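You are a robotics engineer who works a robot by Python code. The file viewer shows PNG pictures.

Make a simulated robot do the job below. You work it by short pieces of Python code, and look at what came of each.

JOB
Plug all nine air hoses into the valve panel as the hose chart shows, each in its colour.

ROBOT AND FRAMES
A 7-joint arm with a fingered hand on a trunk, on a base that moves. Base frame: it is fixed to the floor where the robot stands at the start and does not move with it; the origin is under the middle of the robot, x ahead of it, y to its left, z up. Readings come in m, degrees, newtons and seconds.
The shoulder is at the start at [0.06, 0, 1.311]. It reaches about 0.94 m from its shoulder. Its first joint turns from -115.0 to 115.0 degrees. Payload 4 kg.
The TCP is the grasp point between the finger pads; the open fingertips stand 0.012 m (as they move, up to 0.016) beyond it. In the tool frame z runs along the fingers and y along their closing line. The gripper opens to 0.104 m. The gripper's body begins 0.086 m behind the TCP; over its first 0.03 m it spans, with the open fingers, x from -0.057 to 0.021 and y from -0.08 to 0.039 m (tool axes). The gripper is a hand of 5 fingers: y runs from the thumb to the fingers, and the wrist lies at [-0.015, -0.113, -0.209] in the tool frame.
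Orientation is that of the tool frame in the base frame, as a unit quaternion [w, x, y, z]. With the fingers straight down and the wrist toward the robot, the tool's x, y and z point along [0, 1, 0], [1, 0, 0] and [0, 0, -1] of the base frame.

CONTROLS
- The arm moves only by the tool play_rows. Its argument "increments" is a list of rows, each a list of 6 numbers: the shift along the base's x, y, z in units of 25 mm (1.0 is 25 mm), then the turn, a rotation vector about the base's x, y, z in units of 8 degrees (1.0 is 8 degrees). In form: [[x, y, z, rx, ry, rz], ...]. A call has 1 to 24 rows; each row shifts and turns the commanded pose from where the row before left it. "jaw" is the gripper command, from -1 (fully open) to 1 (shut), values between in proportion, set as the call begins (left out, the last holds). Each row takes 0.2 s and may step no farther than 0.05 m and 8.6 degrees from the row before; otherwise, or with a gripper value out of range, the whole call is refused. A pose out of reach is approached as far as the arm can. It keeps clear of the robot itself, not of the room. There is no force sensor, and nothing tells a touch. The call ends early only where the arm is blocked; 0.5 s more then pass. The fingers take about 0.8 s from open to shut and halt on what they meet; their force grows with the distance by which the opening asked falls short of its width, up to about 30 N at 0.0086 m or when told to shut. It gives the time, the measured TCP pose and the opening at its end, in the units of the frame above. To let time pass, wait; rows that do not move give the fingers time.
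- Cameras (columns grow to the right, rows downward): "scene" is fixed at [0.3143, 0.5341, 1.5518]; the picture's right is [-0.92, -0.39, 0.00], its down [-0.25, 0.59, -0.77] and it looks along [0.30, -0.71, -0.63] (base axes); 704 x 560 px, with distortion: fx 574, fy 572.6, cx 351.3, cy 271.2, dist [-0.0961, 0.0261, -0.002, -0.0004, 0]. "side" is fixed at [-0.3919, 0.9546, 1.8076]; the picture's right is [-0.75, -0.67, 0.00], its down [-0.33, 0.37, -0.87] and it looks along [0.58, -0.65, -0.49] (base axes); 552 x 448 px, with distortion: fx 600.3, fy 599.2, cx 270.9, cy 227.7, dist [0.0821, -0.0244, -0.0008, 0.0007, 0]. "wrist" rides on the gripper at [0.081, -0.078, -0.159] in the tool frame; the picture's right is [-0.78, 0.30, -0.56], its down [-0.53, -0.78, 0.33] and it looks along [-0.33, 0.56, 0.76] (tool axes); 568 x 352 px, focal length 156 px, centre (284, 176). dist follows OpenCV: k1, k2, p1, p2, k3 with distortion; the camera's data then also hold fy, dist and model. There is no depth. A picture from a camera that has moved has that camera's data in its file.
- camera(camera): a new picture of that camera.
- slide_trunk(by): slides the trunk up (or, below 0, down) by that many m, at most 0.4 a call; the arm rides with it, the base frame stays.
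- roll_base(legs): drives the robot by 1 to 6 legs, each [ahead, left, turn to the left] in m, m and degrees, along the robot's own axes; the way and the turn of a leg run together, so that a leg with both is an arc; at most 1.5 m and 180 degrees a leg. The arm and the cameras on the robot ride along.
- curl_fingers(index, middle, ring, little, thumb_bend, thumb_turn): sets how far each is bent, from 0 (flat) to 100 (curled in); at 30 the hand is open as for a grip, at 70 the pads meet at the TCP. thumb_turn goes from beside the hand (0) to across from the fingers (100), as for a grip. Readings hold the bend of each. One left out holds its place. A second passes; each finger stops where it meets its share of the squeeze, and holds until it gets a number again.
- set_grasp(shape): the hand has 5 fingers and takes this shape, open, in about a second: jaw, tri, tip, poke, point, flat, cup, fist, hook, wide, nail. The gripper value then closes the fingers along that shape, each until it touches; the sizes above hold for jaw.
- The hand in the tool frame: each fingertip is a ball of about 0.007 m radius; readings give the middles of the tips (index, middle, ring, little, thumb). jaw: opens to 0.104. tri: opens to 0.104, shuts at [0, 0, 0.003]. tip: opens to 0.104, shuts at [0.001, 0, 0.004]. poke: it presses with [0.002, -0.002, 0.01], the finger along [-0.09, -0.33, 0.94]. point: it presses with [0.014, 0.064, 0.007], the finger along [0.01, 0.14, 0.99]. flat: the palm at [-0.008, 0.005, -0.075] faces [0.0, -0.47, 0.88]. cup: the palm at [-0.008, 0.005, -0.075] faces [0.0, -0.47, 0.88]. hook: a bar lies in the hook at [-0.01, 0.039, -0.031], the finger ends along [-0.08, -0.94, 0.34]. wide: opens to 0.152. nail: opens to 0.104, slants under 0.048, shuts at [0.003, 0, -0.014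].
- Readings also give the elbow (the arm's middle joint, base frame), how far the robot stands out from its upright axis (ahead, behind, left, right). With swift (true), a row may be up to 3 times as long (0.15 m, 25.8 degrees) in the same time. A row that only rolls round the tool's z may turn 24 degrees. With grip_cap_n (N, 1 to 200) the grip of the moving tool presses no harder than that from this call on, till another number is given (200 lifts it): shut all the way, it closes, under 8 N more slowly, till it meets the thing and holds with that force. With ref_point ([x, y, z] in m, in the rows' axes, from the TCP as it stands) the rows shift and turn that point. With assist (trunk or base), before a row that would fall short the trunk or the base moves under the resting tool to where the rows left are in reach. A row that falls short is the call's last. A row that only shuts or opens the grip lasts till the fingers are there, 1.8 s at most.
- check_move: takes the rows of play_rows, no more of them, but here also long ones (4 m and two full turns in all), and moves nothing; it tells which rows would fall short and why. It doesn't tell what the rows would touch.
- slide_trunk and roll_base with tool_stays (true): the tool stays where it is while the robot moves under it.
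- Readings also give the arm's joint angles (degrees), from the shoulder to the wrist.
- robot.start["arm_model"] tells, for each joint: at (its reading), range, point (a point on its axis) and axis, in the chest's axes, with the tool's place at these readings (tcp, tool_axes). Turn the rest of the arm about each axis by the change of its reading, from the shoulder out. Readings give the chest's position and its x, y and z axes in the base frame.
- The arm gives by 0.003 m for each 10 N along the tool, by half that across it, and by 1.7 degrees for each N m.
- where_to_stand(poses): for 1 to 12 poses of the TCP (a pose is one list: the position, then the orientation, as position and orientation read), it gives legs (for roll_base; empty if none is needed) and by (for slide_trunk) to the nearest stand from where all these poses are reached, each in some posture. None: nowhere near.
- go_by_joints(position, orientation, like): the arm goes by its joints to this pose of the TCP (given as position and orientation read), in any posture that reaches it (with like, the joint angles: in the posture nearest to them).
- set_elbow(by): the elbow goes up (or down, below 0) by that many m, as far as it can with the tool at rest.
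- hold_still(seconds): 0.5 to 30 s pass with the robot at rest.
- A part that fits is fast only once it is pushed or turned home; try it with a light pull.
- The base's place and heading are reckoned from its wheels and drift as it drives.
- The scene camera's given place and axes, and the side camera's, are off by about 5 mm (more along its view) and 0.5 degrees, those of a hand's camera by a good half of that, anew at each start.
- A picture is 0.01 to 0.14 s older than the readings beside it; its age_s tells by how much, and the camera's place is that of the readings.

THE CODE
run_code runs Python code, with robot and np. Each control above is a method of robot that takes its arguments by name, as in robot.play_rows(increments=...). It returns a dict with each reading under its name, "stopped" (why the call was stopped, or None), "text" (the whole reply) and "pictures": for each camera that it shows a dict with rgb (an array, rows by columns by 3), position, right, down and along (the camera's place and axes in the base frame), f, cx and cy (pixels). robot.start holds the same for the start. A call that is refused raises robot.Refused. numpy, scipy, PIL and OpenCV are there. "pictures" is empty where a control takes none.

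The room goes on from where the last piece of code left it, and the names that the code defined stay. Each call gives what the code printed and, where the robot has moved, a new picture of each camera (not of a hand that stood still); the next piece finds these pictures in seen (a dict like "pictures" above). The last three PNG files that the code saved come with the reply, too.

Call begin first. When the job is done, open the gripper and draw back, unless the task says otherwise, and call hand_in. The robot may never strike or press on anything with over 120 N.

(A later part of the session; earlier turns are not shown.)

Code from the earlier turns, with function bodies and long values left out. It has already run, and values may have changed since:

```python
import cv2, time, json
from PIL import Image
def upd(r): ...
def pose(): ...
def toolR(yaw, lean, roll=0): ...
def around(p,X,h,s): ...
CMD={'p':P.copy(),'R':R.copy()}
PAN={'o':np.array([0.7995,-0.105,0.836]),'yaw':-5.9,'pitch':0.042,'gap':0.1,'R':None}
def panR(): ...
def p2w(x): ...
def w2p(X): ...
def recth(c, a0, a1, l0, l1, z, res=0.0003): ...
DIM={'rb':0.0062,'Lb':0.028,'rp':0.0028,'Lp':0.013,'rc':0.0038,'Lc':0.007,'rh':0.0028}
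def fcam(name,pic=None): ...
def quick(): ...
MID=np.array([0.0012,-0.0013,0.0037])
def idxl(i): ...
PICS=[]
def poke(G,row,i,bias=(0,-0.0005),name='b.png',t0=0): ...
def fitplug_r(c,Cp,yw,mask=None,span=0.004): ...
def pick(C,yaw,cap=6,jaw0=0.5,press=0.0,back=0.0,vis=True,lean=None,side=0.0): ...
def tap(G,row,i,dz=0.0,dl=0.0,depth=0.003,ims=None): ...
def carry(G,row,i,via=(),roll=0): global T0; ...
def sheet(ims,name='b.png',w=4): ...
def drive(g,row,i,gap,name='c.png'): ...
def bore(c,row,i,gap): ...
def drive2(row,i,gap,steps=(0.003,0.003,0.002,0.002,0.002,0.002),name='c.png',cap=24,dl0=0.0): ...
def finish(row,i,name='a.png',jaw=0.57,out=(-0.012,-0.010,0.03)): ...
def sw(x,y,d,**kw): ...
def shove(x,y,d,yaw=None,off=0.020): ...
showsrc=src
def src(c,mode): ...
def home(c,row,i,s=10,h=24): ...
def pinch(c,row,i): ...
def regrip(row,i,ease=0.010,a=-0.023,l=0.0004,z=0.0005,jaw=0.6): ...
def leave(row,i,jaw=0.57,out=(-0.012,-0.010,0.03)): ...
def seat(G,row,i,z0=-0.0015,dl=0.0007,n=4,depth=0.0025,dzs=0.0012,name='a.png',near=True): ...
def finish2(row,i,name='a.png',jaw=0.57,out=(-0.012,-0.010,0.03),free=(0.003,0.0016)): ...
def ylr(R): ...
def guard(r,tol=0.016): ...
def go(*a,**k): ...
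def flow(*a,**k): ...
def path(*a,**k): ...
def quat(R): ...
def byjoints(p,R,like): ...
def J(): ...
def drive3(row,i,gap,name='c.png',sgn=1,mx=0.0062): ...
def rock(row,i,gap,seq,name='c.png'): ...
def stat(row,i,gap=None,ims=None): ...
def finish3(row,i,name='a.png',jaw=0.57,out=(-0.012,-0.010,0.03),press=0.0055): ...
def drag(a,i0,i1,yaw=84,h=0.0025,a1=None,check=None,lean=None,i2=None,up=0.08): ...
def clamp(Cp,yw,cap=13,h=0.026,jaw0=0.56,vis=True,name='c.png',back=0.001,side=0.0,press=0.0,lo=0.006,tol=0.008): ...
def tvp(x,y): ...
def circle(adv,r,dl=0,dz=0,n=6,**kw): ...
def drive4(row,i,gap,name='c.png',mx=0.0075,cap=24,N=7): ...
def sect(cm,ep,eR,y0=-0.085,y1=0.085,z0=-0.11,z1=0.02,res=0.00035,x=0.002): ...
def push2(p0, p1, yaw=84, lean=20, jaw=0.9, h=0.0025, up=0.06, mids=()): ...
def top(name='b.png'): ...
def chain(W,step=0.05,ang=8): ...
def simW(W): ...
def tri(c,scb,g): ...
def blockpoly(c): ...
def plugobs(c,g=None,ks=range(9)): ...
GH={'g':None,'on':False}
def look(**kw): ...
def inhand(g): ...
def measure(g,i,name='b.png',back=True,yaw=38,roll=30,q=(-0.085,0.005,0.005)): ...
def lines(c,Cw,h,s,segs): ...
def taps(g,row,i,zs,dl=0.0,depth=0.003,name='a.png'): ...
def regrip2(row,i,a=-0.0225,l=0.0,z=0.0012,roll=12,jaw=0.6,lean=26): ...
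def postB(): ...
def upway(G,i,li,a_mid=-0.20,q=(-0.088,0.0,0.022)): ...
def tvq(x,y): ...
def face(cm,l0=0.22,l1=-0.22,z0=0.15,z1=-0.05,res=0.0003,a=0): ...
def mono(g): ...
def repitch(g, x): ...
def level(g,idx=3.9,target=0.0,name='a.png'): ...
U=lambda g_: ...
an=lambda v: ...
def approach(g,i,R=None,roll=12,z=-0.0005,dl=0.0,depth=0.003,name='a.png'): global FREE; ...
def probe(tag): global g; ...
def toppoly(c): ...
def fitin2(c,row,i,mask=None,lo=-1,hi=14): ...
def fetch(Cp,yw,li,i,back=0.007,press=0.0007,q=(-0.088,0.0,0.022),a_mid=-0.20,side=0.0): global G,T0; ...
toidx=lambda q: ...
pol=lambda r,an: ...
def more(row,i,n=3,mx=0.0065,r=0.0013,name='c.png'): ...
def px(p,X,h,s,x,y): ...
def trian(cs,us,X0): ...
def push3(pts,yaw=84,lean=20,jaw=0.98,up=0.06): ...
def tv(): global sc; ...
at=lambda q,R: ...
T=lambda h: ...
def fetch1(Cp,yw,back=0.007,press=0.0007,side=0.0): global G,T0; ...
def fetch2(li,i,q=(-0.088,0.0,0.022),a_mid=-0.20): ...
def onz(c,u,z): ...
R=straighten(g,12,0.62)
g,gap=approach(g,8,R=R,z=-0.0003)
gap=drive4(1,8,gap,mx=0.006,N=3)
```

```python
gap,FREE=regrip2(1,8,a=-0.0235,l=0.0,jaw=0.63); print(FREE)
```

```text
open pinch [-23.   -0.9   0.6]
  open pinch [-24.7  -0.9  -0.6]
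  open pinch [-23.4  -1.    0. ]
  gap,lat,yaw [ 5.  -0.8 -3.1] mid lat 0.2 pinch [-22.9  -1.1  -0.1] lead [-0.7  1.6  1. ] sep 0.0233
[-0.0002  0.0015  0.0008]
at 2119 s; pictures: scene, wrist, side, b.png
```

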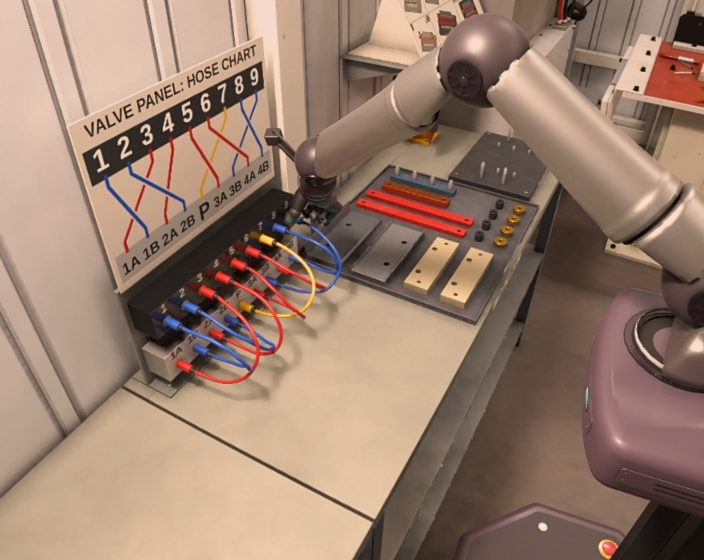

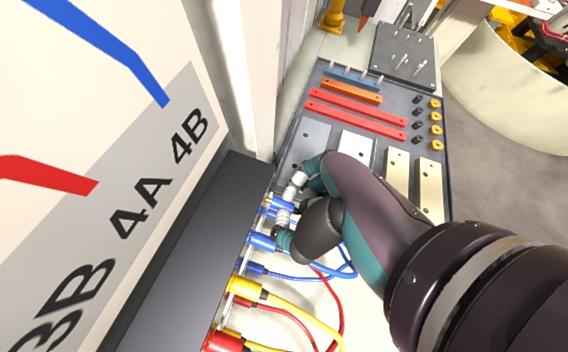

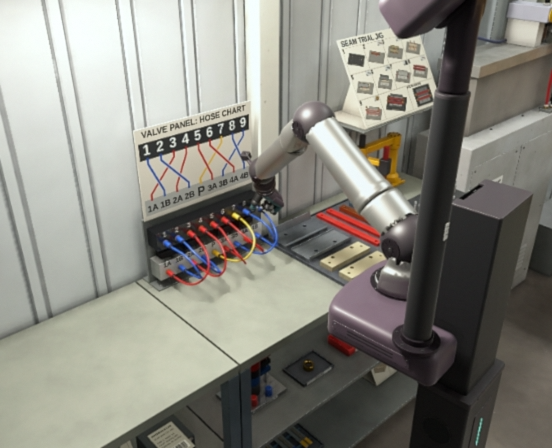

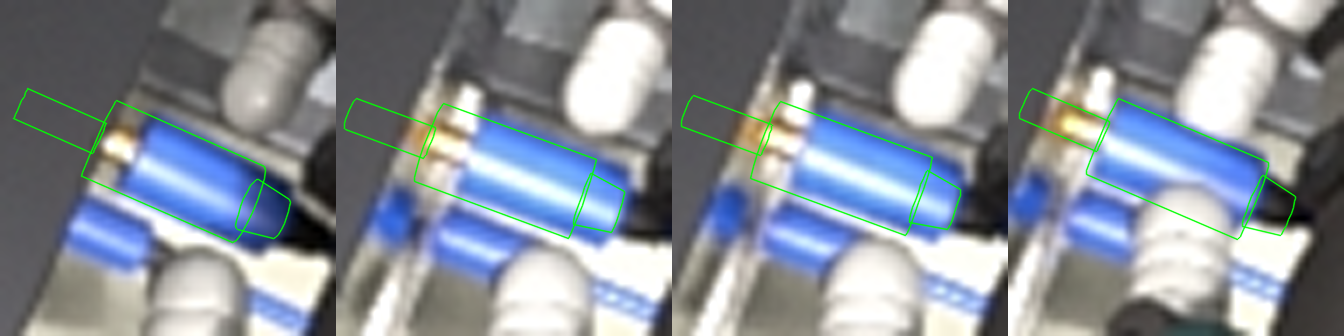

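```python
go(CMD['p']+panR()@[0,0.0005,0.001],step=0.002); gap=drive4(1,8,gap,mx=0.007); print(gap,w2p(PICS[-1]['position']))
```

```text
gap,lat,yaw [ 4.6 -0.5 -3.6] mid lat 0.6 pinch [-21.7  -0.2   0.9] lead [1.7 1.7 1. ] sep 0.0229
  gap,lat,yaw [ 3.4 -0.2 -3.2] mid lat 0.7 pinch [-19.7   0.1   1.2] lead [3.1 2.  0.7] sep 0.0217
  gap,lat,yaw [-0.5 -0.3 -2.7] mid lat 0.3 pinch [-15.8  -0.2   1.5] lead [2.7 2.8 0.3] sep 0.0227
-0.5451287797542871 [-0.0065 -0.1315  0.2757]
at 2126 s; pictures: scene, wrist, side, c.png
```

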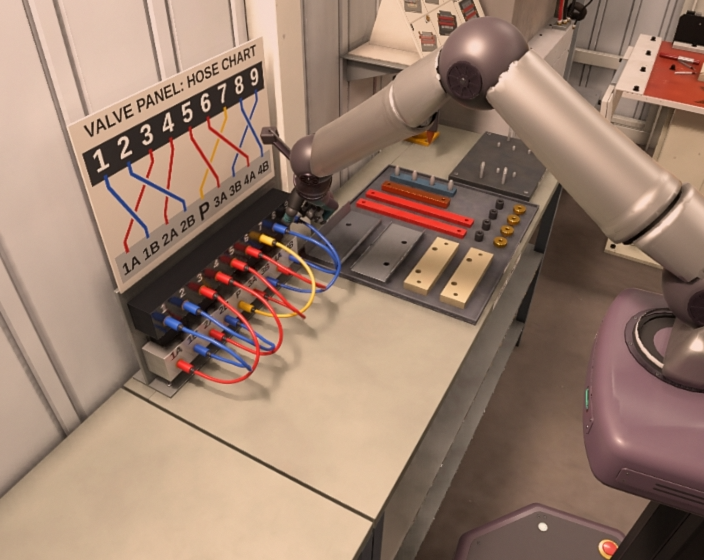

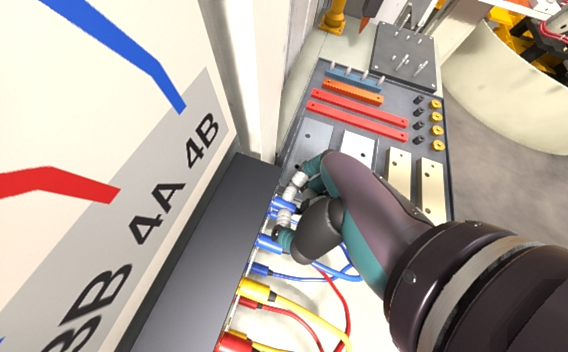

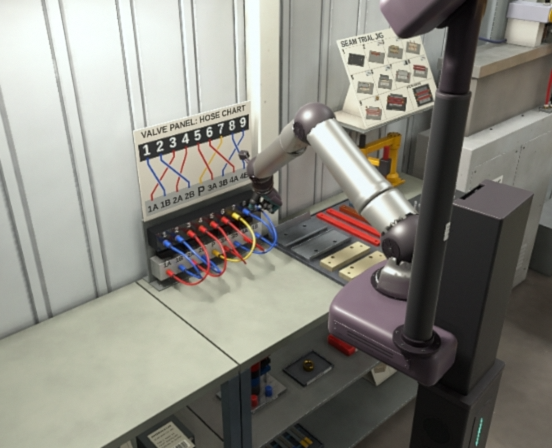

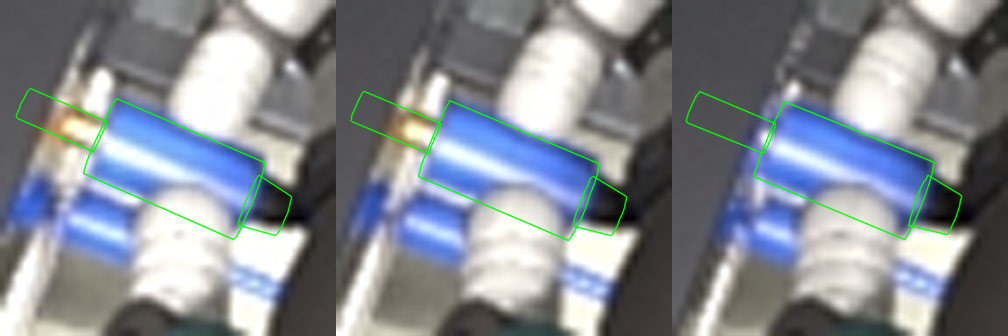

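```python
finish3(1,8,out=(-0.012,-0.005,0.03),jaw=0.62,press=0.0065); GH.update(on=False,g=None); go(CMD['p']+panR()@[-0.02,0.0,0.03],pad=1); print(J()); showsrc('home'); showsrc('fitin2'); showsrc('plugobs'); showsrc('refine')
```

```text
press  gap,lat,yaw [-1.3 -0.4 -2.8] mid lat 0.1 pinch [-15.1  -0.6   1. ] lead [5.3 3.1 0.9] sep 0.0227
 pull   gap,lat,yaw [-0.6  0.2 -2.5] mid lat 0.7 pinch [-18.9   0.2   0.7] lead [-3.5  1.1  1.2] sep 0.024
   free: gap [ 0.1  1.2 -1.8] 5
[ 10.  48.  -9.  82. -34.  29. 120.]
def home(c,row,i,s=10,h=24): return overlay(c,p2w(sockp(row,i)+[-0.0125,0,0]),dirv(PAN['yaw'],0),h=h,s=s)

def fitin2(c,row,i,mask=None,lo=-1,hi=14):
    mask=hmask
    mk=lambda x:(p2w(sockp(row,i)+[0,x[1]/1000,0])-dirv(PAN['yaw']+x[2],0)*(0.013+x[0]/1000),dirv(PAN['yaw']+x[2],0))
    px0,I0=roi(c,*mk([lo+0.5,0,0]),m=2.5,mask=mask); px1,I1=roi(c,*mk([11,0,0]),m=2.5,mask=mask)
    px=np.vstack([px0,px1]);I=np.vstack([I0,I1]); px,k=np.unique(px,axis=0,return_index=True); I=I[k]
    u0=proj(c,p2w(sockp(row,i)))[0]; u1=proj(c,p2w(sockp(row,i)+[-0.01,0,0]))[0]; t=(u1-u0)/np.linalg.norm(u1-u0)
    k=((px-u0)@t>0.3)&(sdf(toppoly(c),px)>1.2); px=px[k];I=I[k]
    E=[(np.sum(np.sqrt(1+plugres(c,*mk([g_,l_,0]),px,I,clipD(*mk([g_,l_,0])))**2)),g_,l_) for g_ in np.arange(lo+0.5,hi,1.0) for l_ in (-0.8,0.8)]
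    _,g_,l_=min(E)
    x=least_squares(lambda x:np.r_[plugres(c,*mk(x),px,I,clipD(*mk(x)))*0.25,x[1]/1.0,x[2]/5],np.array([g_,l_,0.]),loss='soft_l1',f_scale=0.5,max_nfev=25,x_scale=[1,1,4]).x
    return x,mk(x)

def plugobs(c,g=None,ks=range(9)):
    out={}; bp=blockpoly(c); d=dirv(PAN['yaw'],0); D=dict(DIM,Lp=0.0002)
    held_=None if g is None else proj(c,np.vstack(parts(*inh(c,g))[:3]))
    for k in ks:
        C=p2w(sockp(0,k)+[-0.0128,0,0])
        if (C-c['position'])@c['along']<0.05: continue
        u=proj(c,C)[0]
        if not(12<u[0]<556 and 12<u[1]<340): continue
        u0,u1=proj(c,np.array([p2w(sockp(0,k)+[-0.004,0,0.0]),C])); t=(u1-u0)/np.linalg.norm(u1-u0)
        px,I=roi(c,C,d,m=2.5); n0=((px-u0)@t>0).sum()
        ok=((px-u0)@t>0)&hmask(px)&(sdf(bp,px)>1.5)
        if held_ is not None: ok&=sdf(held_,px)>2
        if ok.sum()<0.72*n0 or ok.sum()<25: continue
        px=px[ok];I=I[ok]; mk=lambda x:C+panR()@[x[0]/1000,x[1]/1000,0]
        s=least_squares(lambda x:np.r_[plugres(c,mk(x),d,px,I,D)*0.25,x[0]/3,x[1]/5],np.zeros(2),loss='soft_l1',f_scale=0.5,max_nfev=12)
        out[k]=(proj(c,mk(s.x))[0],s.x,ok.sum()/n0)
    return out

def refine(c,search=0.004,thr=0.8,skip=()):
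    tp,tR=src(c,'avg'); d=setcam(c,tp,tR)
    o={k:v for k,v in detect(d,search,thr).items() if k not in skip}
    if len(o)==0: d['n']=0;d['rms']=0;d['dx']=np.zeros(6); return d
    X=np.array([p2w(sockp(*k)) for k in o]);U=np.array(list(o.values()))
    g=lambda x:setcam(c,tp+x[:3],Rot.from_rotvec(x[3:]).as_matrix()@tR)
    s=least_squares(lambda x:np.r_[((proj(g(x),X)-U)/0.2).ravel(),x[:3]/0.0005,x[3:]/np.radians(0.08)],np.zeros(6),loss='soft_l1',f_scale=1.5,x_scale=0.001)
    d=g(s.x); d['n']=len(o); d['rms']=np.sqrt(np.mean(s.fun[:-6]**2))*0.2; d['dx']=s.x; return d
at 2134 s; pictures: scene, wrist, side, a.png
```

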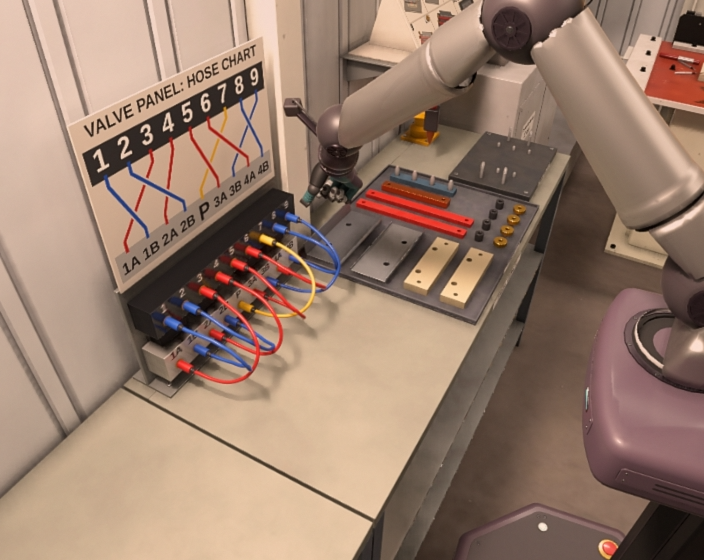

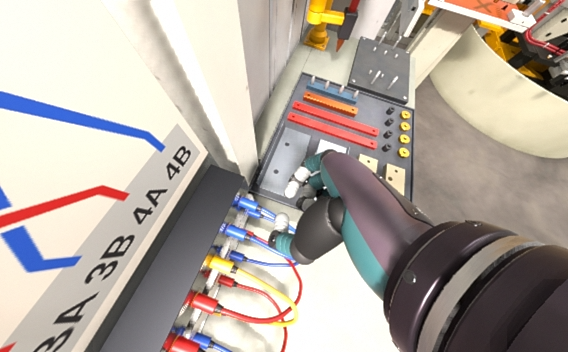

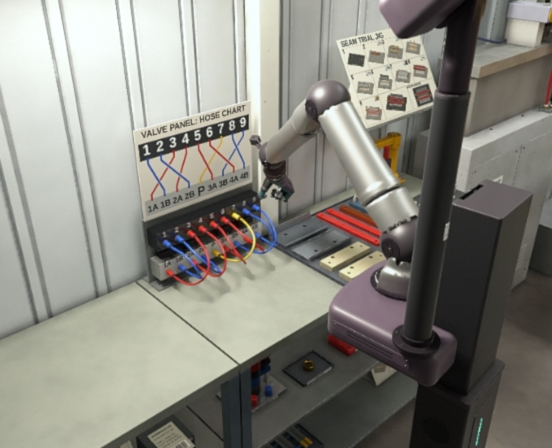

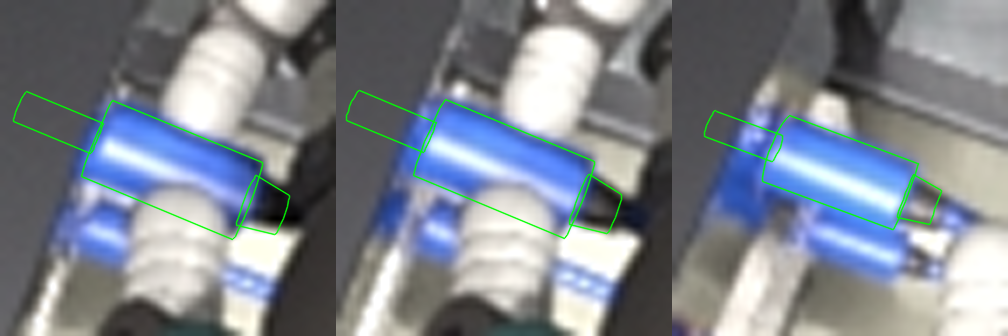

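```python
R=toolR(PAN['yaw'],26,12); SW=[]
for ii in [8.5,7.5,6.5,5.5,4.5,3.5,2.5,1.5]:
    go(p2w([-0.040,idxl(ii),0.137])-R@MID,R,step=0.015,pad=1); SW.append(quick())
print([np.round(w2p(c['position']),3) for c in SW[:2]],J())
def strip(c,z,a0=0.012,a1=-0.045,res=0.00025):
    im=recth(c,a0,a1,0.195,-0.195,z,res).copy()
    for a in (0,-0.0264):
        Y=int((a0-a)/res)
        for X in range(0,im.shape[1],12): cv2.line(im,(X,Y),(X+3,Y),(0,255,0),1)
    return im
Image.fromarray(np.vstack([strip(c,0.0) for c in SW[::2]+[SW[-1]]])).save('a.png')
Image.fromarray(np.vstack([strip(c,0.1) for c in SW[::2]+[SW[-1]]])).save('b.png')
```

```text
[array([-0.03 , -0.153,  0.311]), array([-0.031, -0.11 ,  0.31 ])] [-18.  57.  -9.  68. -34.  48. 143.]
at 2143 s; pictures: scene, wrist, side, a.png, b.png
```

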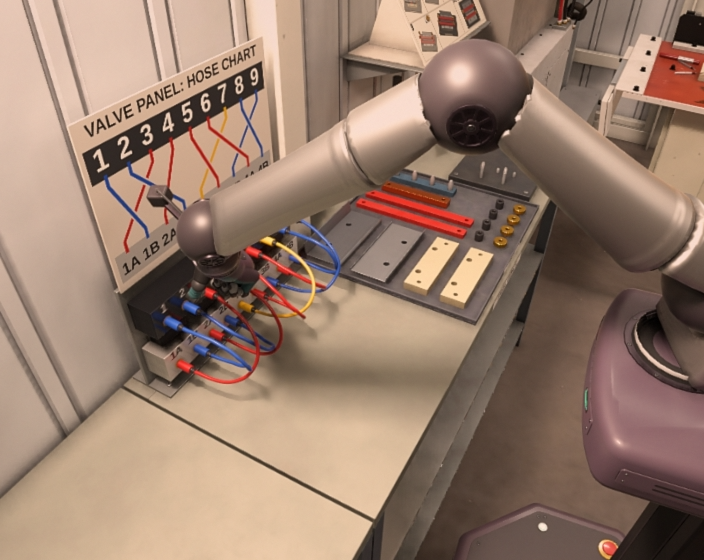

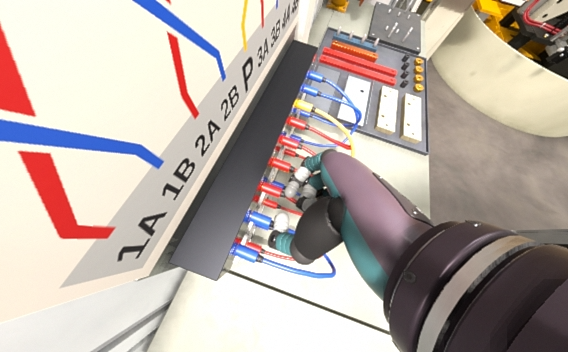

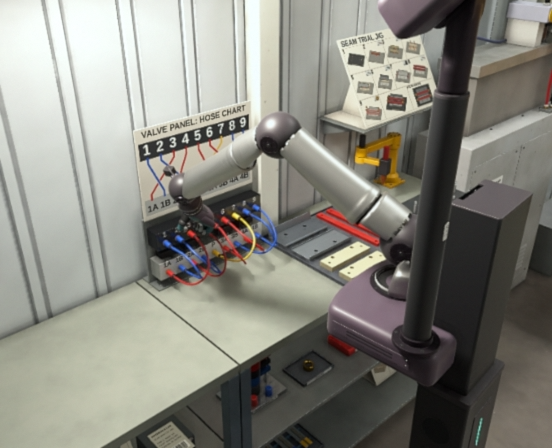

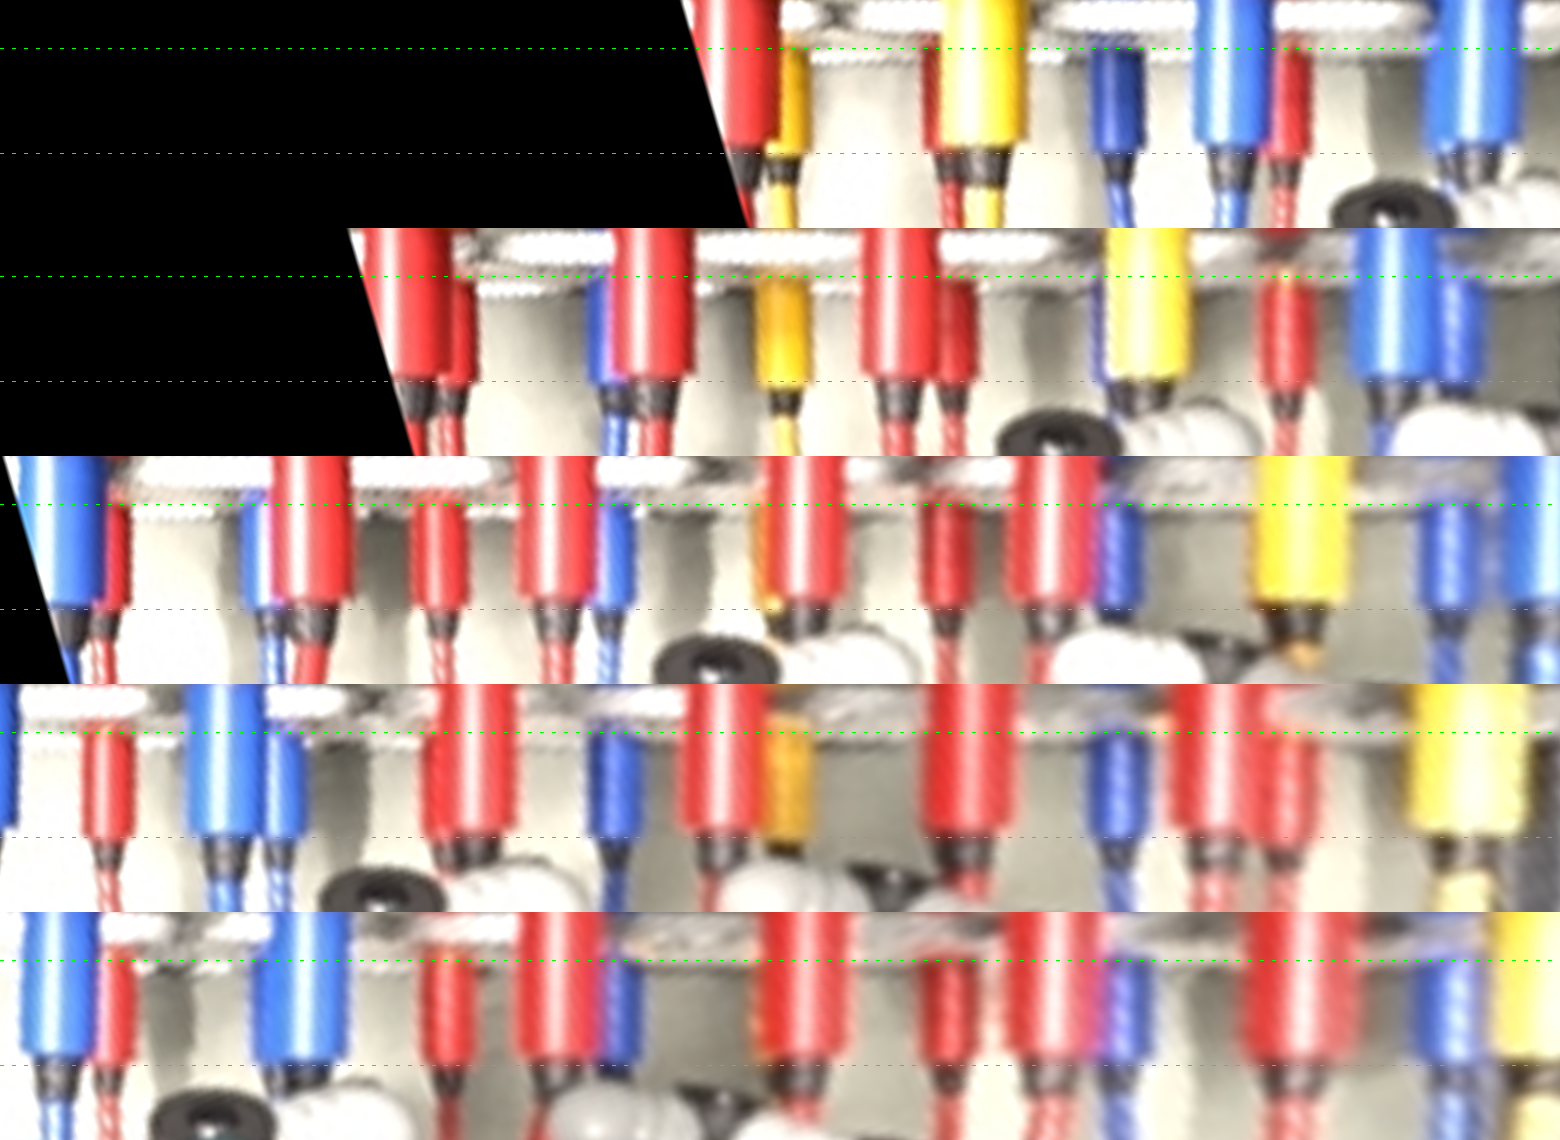

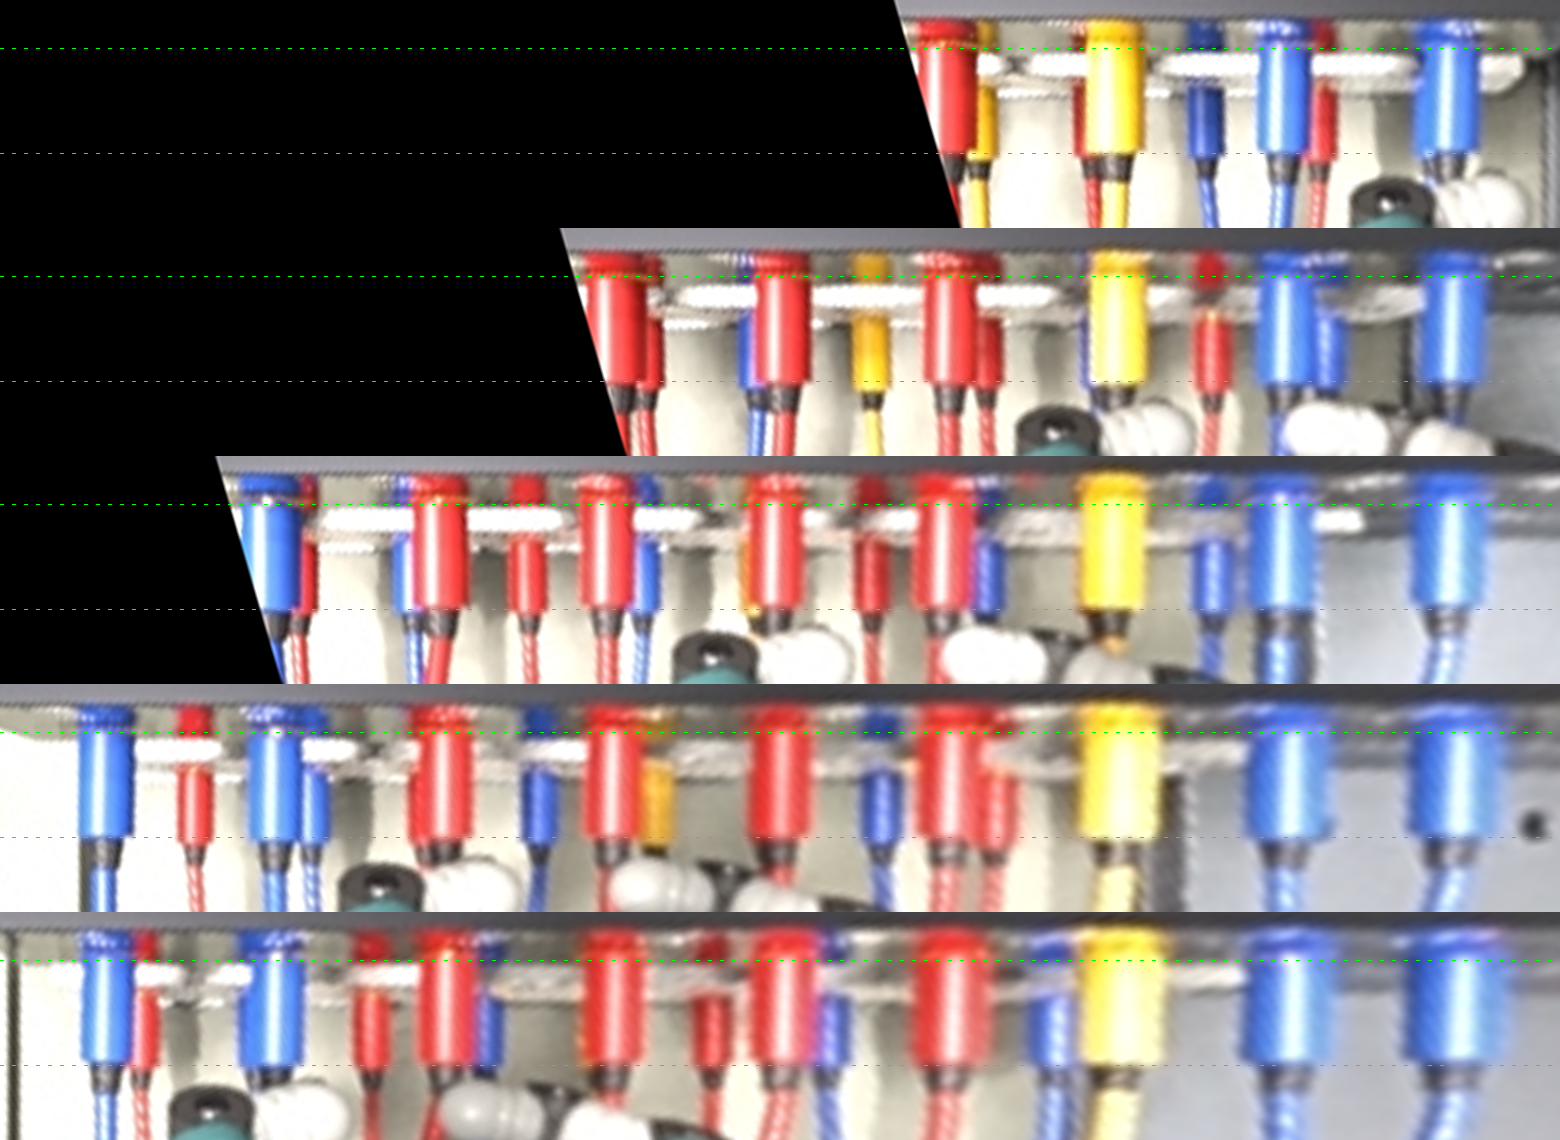

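```python
def rowtab(c):
    o=plugobs(c); return ' '.join(('%5.1f'%o[k][1][0] if k in o else '    .') for k in range(9))
for c in SW: print('sweep',rowtab(c))
print(len(PICS), [k for k in PICS[-1].keys()])
for n in range(len(PICS)-1,-1,-12):
    c=PICS[n]; q=w2p(c['position'])
    if q[0]>-0.1: print(n,np.round(q,2),rowtab(c))
```

```text
sweep     .     .     .     .  -1.0   0.1  -1.3  -2.4   0.1
sweep     .     .     .  -0.1  -1.8  -2.0  -0.9   2.1  -0.9
sweep     .     .  -1.8  -0.6  -2.8  -1.0   0.1  -1.3  -0.1
sweep     .   0.1  -1.9  -0.8  -1.4  -0.2  -0.3  -1.6  -0.3
sweep  -0.4   0.1  -0.4  -0.9   3.8  -0.5  -1.2  -0.3  -1.2
sweep  -1.1  -0.3  -0.7   1.6  -1.5  -0.2   0.5  -1.9  -1.5
sweep  -1.1  -0.7  -1.1  -1.0  -1.3  -0.8  -1.1  -0.7  -1.6
sweep  -1.4  -0.4  -1.0  -1.7   0.5  -1.3  -0.6   0.5  -0.3
230 ['position', 'right', 'down', 'along', 'f', 'cx', 'cy', 'age_s', 'rgb', 'tp', 'tR', 'cp', 'cR', 'tips', 'gw', 'ep', 'eR', 'n', 'dx']
229 [-0.01 -0.13  0.27]     .     .     .     .  -3.8  -0.4  -0.5  -1.5     .
217 [ 0.   -0.13  0.27]     .     .     .     .  -4.2   0.2  -0.0  -3.1   0.2
205 [-0.   -0.09  0.27]     .     .     .  -4.6  -1.1   0.0  -1.6  -0.6   0.1
181 [ 0.   -0.01  0.27]     .  -4.2  -1.9   0.0  -2.9     .  -0.0  -1.1  -0.3
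169 [0.01 0.04 0.27]  -0.6  -3.8   0.3  -1.6     .  -0.1     .     .   0.2
157 [-0.02  0.08  0.28]  -2.7  -0.5   1.4     .   1.5  -0.2  -0.6  -0.9  -1.0
145 [-0.02  0.12  0.27]  -0.7  -3.0     .   0.9  -0.1  -0.7   0.0  -0.5  -0.7
133 [0.01 0.16 0.27]  -3.0  -0.4  -0.7  -0.1  -1.2   0.2  -0.1  -0.3  -0.9
121 [-0.01  0.2   0.28]     .   0.7   0.5  -0.1  -1.3   0.3  -0.9   0.1  -0.9
109 [-0.01  0.17  0.28]  -1.6   0.1  -1.1  -0.5  -1.0  -0.3  -0.0  -0.7  -0.3
97 [-0.02  0.19  0.17]  -0.6  -6.7  -0.7  -0.8  -1.6  -0.7  -0.8  -1.4  -0.9
85 [-0.01 -0.17  0.18]     .     .     .     .     .  -0.9  -0.9  -1.8     .
73 [-0.   -0.13  0.18]     .     .     .     .  -0.8  -0.7  -0.7     .   1.3
61 [-0.01 -0.08  0.17]     .     .     .  -1.5  -1.6  -0.8   0.5  -1.9   1.5
49 [-0.01 -0.08  0.18]     .     .     .  -0.6  -1.2  -0.4  -1.2  -1.3  -2.3
37 [-0.03 -0.04  0.12]     .     .     .     .     .   0.3  -1.8  -2.9  -4.6
25 [-0.    0.    0.18]     .  -3.6  -0.8   0.3     .  -1.6  -1.7  -3.4  -3.5
13 [-0.04 -0.03  0.12]     .     .     .     .  -0.5  -0.7   0.8  -0.6  -3.1
at 2143 s; pictures: none, as the robot has not moved
```

```python
def strip2(c,z,l0,l1,a0=0.008,a1=-0.04,res=0.00018):
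    im=recth(c,a0,a1,l0,l1,z,res).copy()
    for a in (0,-0.0264):
        Y=int((a0-a)/res)
        for X in range(0,im.shape[1],14): cv2.line(im,(X,Y),(X+3,Y),(0,255,0),1)
    return im
L=[]
for n in range(0,105):
    c=PICS[n]; q=w2p(c['position'])
    L.append((n,np.round(q*1000).astype(int).tolist()))
print(L)
Image.fromarray(np.vstack([strip2(PICS[n],0.0,0.06,-0.195) for n in (49,61,73,85,90)])).save('a.png')
```

```text
[(0, [-81, 187, 132]), (1, [-113, 156, 132]), (2, [-67, 206, 130]), (3, [-59, 204, 178]), (4, [-48, 200, 177]), (5, [-33, 36, 114]), (6, [-27, 44, 179]), (7, [-16, 43, 179]), (8, [-11, 43, 178]), (9, [-10, 44, 177]), (10, [-9, 44, 177]), (11, [-7, 43, 178]), (12, [-3, 43, 179]), (13, [-39, -34, 115]), (14, [-28, 4, 180]), (15, [-19, 0, 180]), (16, [-25, 1, 180]), (17, [-20, 3, 181]), (18, [-26, 3, 180]), (19, [-19, 3, 176]), (20, [-10, 1, 178]), (21, [-9, 1, 177]), (22, [-9, 1, 177]), (23, [-7, 1, 177]), (24, [-6, 1, 177]), (25, [-4, 1, 177]), (26, [-25, 6, 115]), (27, [-15, -42, 178]), (28, [-9, -43, 178]), (29, [-7, -42, 178]), (30, [-6, -43, 178]), (31, [-5, -43, 178]), (32, [-5, -42, 178]), (33, [-4, -42, 179]), (34, [-3, -42, 179]), (35, [-1, -42, 178]), (36, [-3, -43, 180]), (37, [-28, -37, 116]), (38, [-17, -84, 178]), (39, [-13, -83, 177]), (40, [-12, -84, 178]), (41, [-11, -84, 178]), (42, [-10, -84, 177]), (43, [-9, -83, 177]), (44, [-10, -83, 177]), (45, [-9, -83, 177]), (46, [-9, -83, 177]), (47, [-8, -83, 177]), (48, [-8, -84, 178]), (49, [-8, -83, 177]), (50, [-8, -83, 176]), (51, [-8, -83, 176]), (52, [-7, -83, 176]), (53, [-7, -83, 176]), (54, [-7, -83, 176]), (55, [-6, -83, 176]), (56, [-7, -83, 176]), (57, [-6, -83, 176]), (58, [-12, -83, 176]), (59, [-12, -82, 176]), (60, [-10, -83, 175]), (61, [-11, -82, 175]), (62, [-10, -83,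 175]), (63, [-5, -83, 176]), (64, [-5, -83, 176]), (65, [-9, -83, 178]), (66, [-45, -65, 114]), (67, [-15, -126, 176]), (68, [-12, -127, 178]), (69, [-11, -127, 177]), (70, [-9, -126, 177]), (71, [-6, -127, 178]), (72, [-2, -127, 177]), (73, [-2, -127, 177]), (74, [-8, -126, 177]), (75, [-39, -93, 116]), (76, [-49, -89, 114]), (77, [-20, -170, 174]), (78, [-20, -170, 175]), (79, [-20, -172, 177]), (80, [-19, -172, 178]), (81, [-19, -172, 180]), (82, [-17, -173, 179]), (83, [-16, -175, 177]), (84, [-14, -171, 178]), (85, [-14, -171, 178]), (86, [-14, -170, 177]), (87, [-12, -168, 178]), (88, [-10, -169, 179]), (89, [-9, -168, 178]), (90, [-7, -169, 178]), (91, [-6, -170, 178]), (92, [-3, -170, 178]), (93, [-3, -169, 179]), (94, [-7, -169, 179]), (95, [-59, 192, 116]), (96, [-23, 193, 165]), (97, [-21, 193, 166]), (98, [-18, 193, 167]), (99, [-16, 193, 167]), (100, [-15, 194, 167]), (101, [-12, 193, 168]), (102, [-10, 193, 168]), (103, [-8, 192, 167]), (104, [-14, 191, 167])]
at 2143 s; pictures: a.png
```

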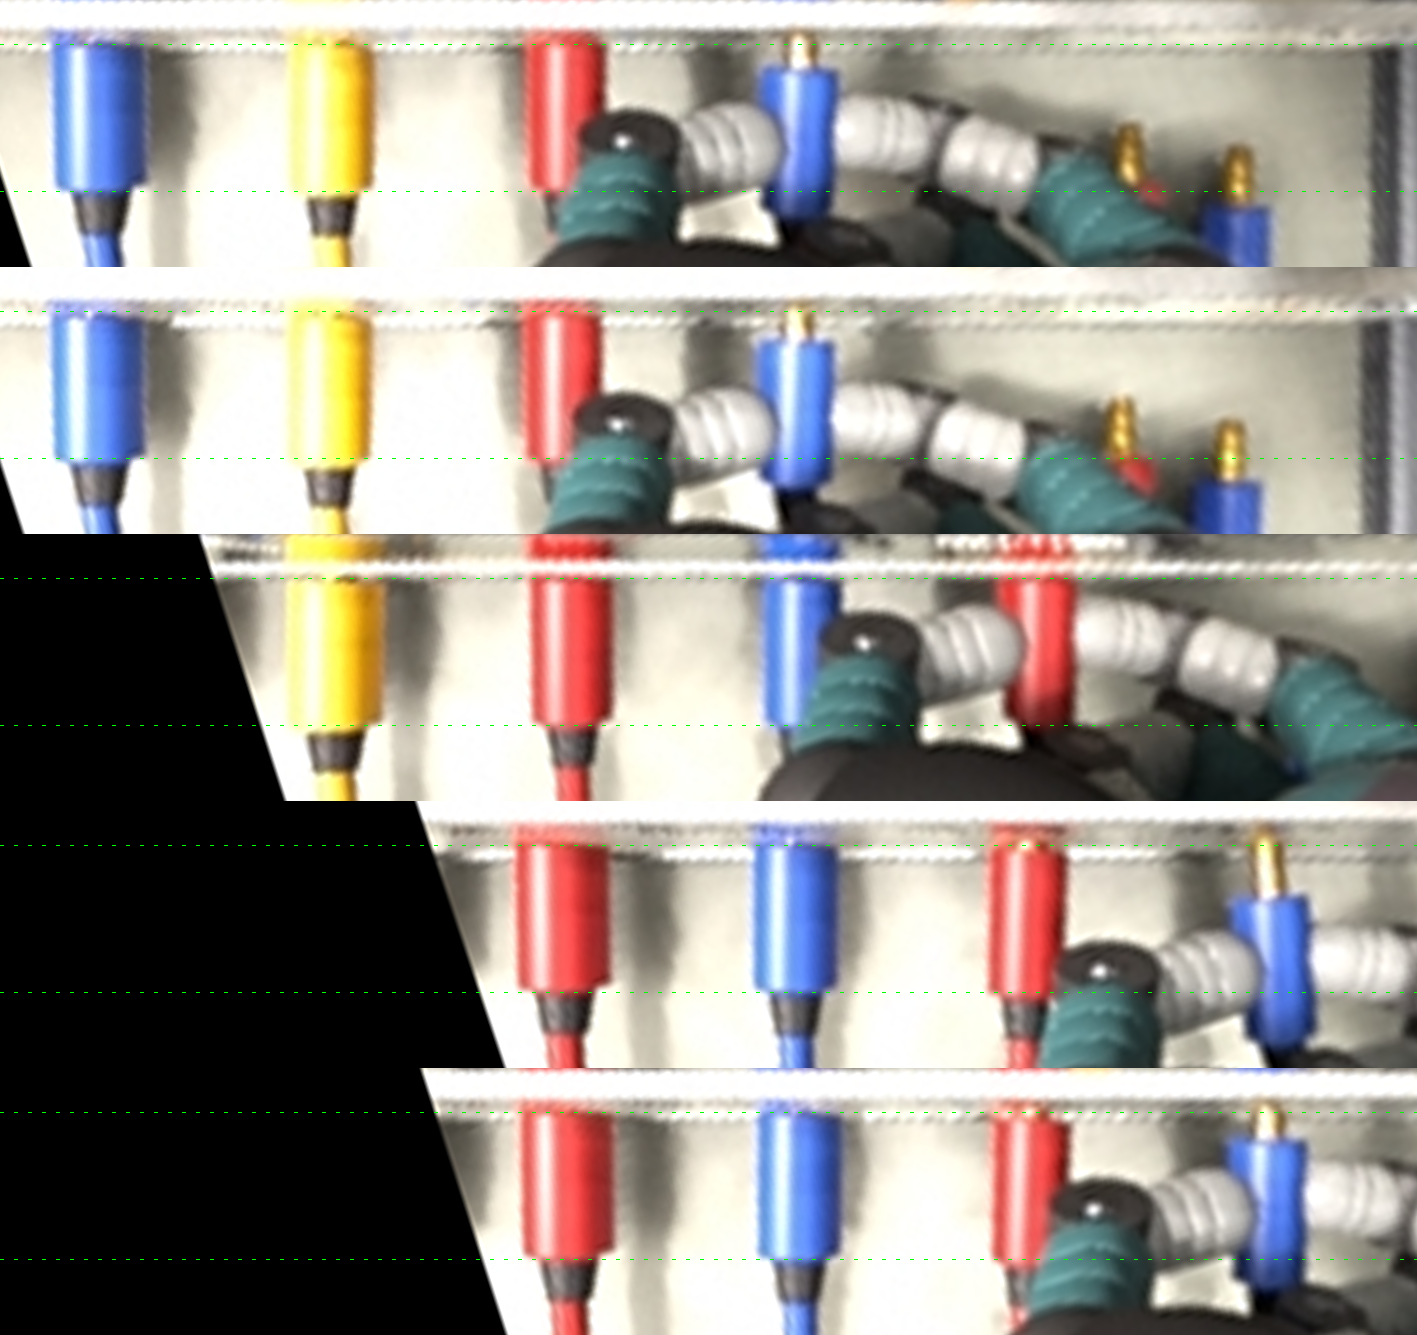

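```python
def lab(im,t): cv2.putText(im,t,(3,14),0,0.5,(0,255,0),1); return im
def pair(n,i):
    return lab(strip2(PICS[n],0.0,idxl(i)+0.054,idxl(i)-0.016,a0=0.007,a1=-0.037,res=0.0002),str(n))
rows=[[pair(n,7) for n in (71,72,73,74,77)],[pair(n,4) for n in (23,24,25,27,29)],[pair(n,5) for n in (34,35,36,38,40)],[pair(n,6) for n in (63,64,65,67,69)],[pair(n,8) for n in (91,92,93,94,109)]]
Image.fromarray(np.vstack([np.hstack(r) for r in rows])).save('a.png')
```

```text
at 2143 s; pictures: a.png
```

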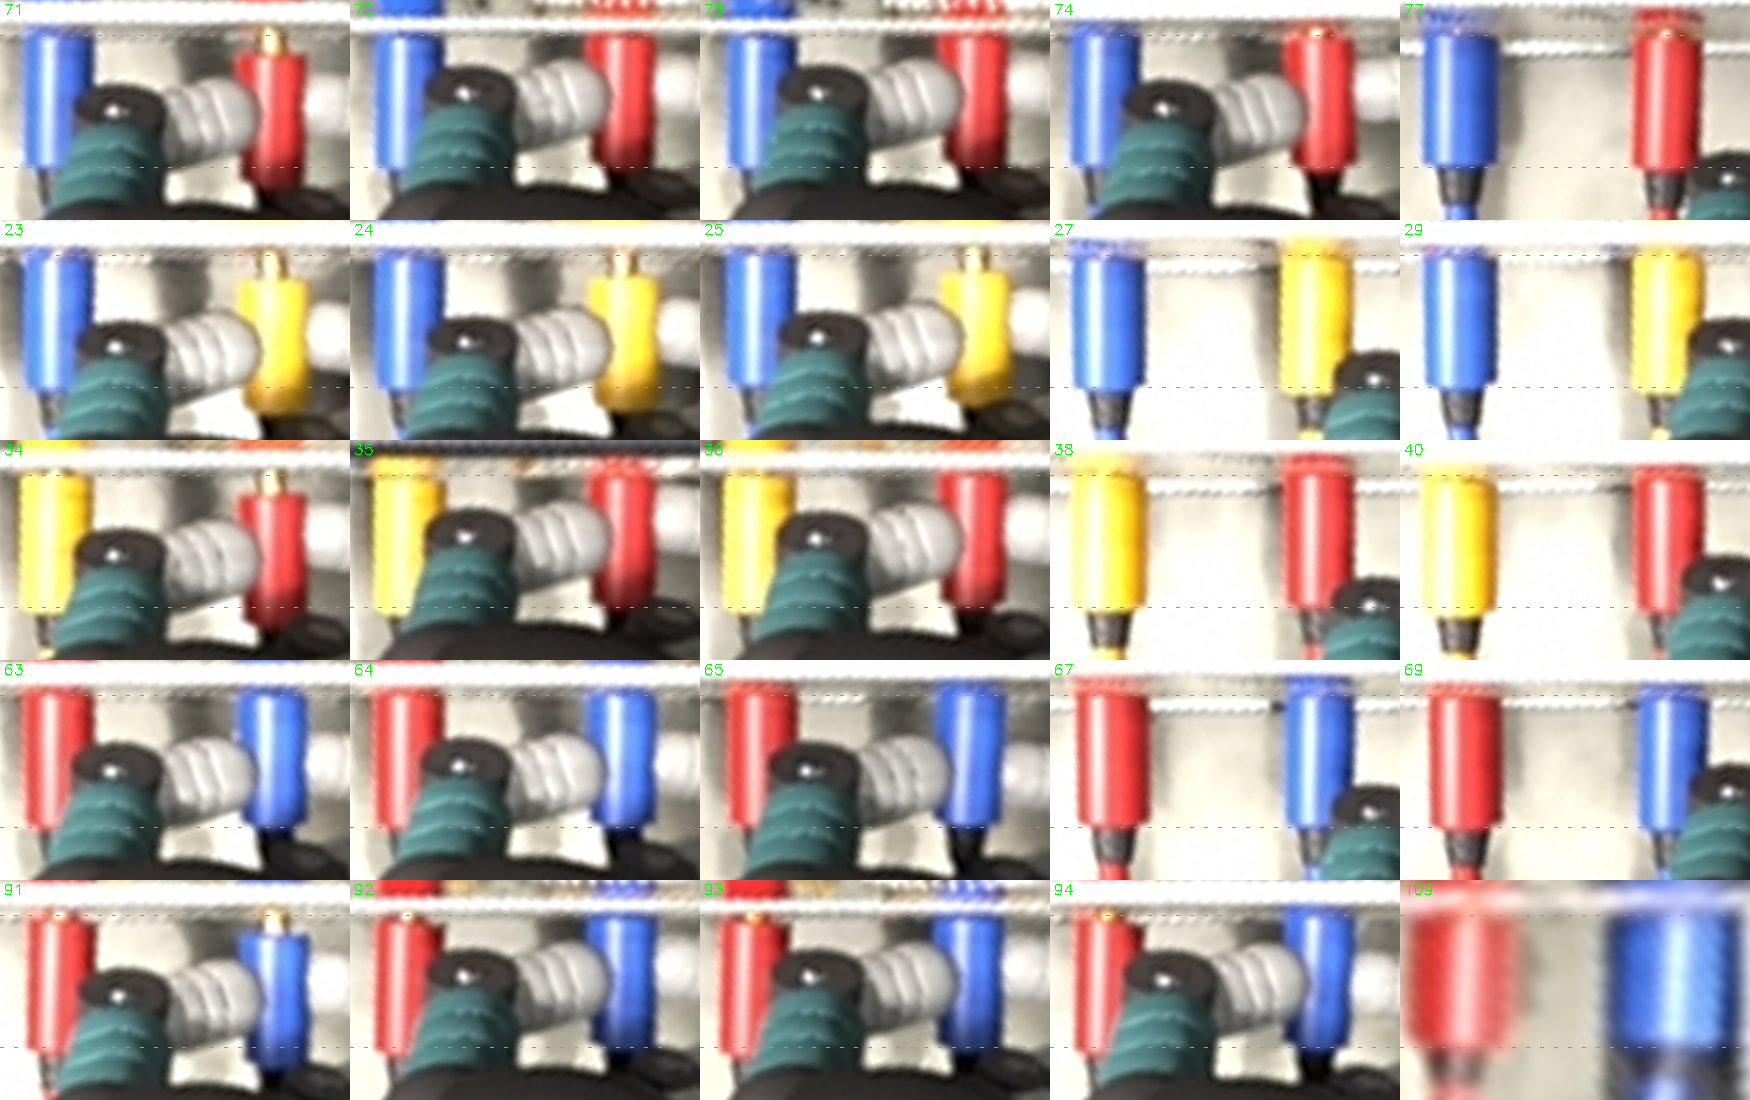

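```python
showsrc('play'); showsrc('go0'); showsrc('snap'); showsrc('setcam'); showsrc('circle'); showsrc('path'); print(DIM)
go(p2w([-0.10,0.09,0.19])-CMD['R']@MID,CMD['R']); go(p2w([-0.20,0.0,0.20]),toolR(0,35),pad=1)
r=robot.curl_fingers(index=0,middle=100,ring=100,little=100,thumb_bend=55,thumb_turn=100); upd(r); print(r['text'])
```

```text
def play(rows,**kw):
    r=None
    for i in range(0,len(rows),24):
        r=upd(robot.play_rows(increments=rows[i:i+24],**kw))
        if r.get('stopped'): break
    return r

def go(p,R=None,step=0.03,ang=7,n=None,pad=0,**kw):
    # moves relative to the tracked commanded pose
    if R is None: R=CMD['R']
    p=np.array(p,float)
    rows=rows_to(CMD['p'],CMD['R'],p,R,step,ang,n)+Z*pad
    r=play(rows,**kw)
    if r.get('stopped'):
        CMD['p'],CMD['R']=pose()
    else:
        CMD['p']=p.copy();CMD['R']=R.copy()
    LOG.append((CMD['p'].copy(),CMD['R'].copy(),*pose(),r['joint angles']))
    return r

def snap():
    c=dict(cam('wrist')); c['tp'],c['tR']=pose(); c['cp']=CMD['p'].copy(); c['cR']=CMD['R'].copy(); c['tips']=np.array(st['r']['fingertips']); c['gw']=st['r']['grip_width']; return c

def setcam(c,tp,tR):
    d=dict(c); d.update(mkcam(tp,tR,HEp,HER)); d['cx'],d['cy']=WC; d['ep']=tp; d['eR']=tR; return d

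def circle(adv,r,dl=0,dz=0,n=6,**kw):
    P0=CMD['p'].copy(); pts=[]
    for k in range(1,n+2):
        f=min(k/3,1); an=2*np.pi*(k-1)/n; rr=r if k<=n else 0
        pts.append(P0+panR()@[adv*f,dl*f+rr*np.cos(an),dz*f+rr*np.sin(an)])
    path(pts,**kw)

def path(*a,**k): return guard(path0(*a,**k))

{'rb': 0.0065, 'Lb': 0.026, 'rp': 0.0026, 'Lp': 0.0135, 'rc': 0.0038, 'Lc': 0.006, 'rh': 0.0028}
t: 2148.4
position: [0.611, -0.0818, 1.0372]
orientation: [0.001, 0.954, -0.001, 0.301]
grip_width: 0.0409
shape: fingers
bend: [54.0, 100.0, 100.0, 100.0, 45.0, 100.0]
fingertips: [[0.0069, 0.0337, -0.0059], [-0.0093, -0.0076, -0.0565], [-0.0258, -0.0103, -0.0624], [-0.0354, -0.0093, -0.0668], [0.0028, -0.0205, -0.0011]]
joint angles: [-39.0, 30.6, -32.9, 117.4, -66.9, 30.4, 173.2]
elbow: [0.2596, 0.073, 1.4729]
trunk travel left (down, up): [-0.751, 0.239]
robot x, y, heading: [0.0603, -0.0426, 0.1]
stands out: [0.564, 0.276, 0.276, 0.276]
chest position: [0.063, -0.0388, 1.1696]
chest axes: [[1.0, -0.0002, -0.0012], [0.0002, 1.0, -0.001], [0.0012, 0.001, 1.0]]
at 2148 s; pictures: scene, wrist, side
```

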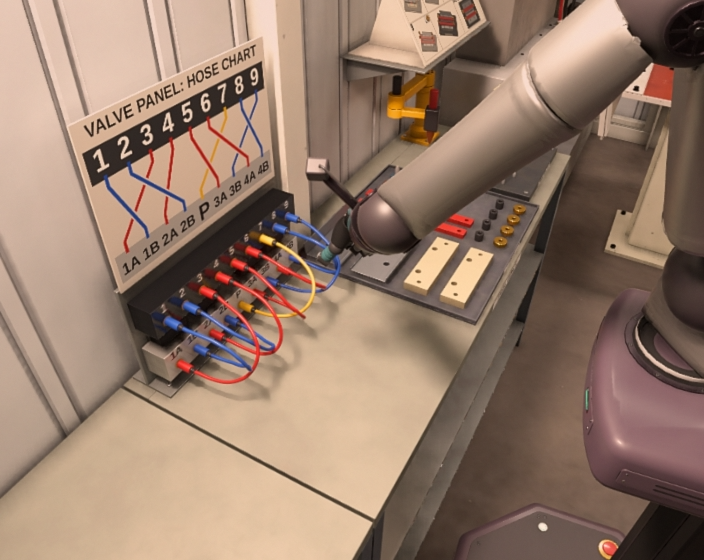

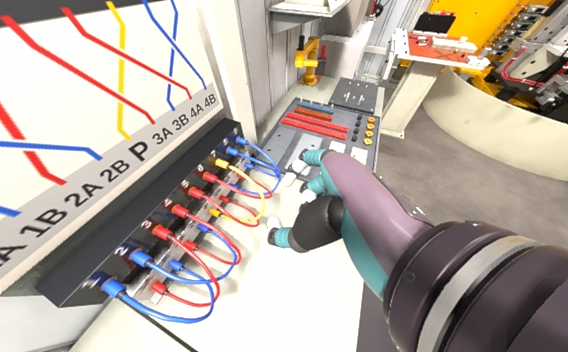

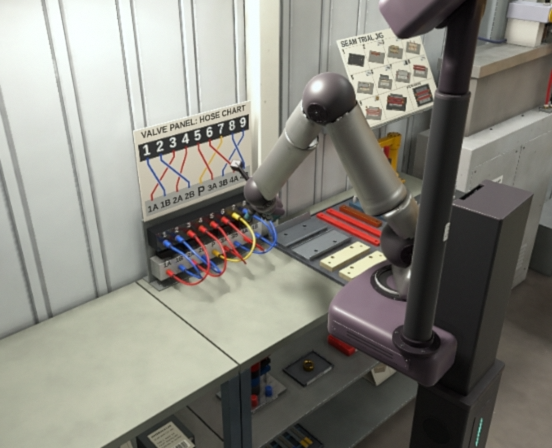

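```python
go(p2w([-0.22,-0.04,0.20]),toolR(45,35),pad=1)
for k in range(2):
    r=robot.curl_fingers(index=0); upd(r); print(r['bend'],r['fingertips'][0],r['fingertips'][4])
r=robot.curl_fingers(thumb_bend=90); upd(r); print(r['bend'],r['fingertips'],J())
print([ (j.get('range')) for j in robot.start['arm_model']['joints']] if isinstance(robot.start['arm_model'],dict) and 'joints' in robot.start['arm_model'] else robot.start['arm_model'])
sc=fcam('scene'); sd=fcam('side'); X=pose()[0]
Image.fromarray(np.hstack([around(sc,X,90,4),around(sd,X,60,6)])).save('a.png')
```

```text
[5.0, 100.0, 100.0, 100.0, 58.0, 99.0] [0.0116, 0.0917, -0.0214] [0.0002, -0.0291, 0.0031]
[1.0, 100.0, 100.0, 100.0, 58.0, 99.0] [0.0119, 0.0955, -0.0231] [0.0002, -0.0291, 0.0031]
[1.0, 100.0, 100.0, 100.0, 88.0, 97.0] [[0.0119, 0.0955, -0.0231], [-0.0093, -0.0076, -0.0565], [-0.0258, -0.0103, -0.0624], [-0.0354, -0.0093, -0.0668], [0.0066, 0.0201, -0.0136]] [-44.  57. -79. 128. -54. -56. 130.]
{'at': [19.04, 39.4, -58.01, 116.31, -95.13, -65.57, 55.15], 'range': [[-112.0, 112.0], [-18.0, 155.0], [-147.0, 147.0], [2.0, 152.0], [-164.0, 164.0], [-115.0, 115.0], [-172.0, 172.0]], 'point': [[0.0587, 0.0004, -0.0998], [0.0586, 0.0004, 0.0002], [0.1216, -0.0213, 0.0814], [0.2684, -0.072, 0.2709], [0.2497, -0.1556, 0.1987], [0.2101, -0.3334, 0.0455], [0.2523, -0.3334, -0.0104]], 'axis': [[0.001, -0.0003, -1.0], [0.3262, 0.9453, 0.0], [0.5993, -0.2068, 0.7734], [0.7929, 0.2868, -0.5377], [-0.1665, -0.7468, -0.6438], [-0.6547, 0.572, -0.4942], [0.6025, 0.0001, -0.7981]], 'slides': [False, False, False, False, False, False, False], 'tcp': [0.3238, -0.3183, -0.1636], 'tool_axes': [[0.0005, 1.0, 0.0004], [1.0, -0.0005, 0.0009], [0.0009, 0.0004, -1.0]]}
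at 2154 s; pictures: scene, wrist, side, a.png
```

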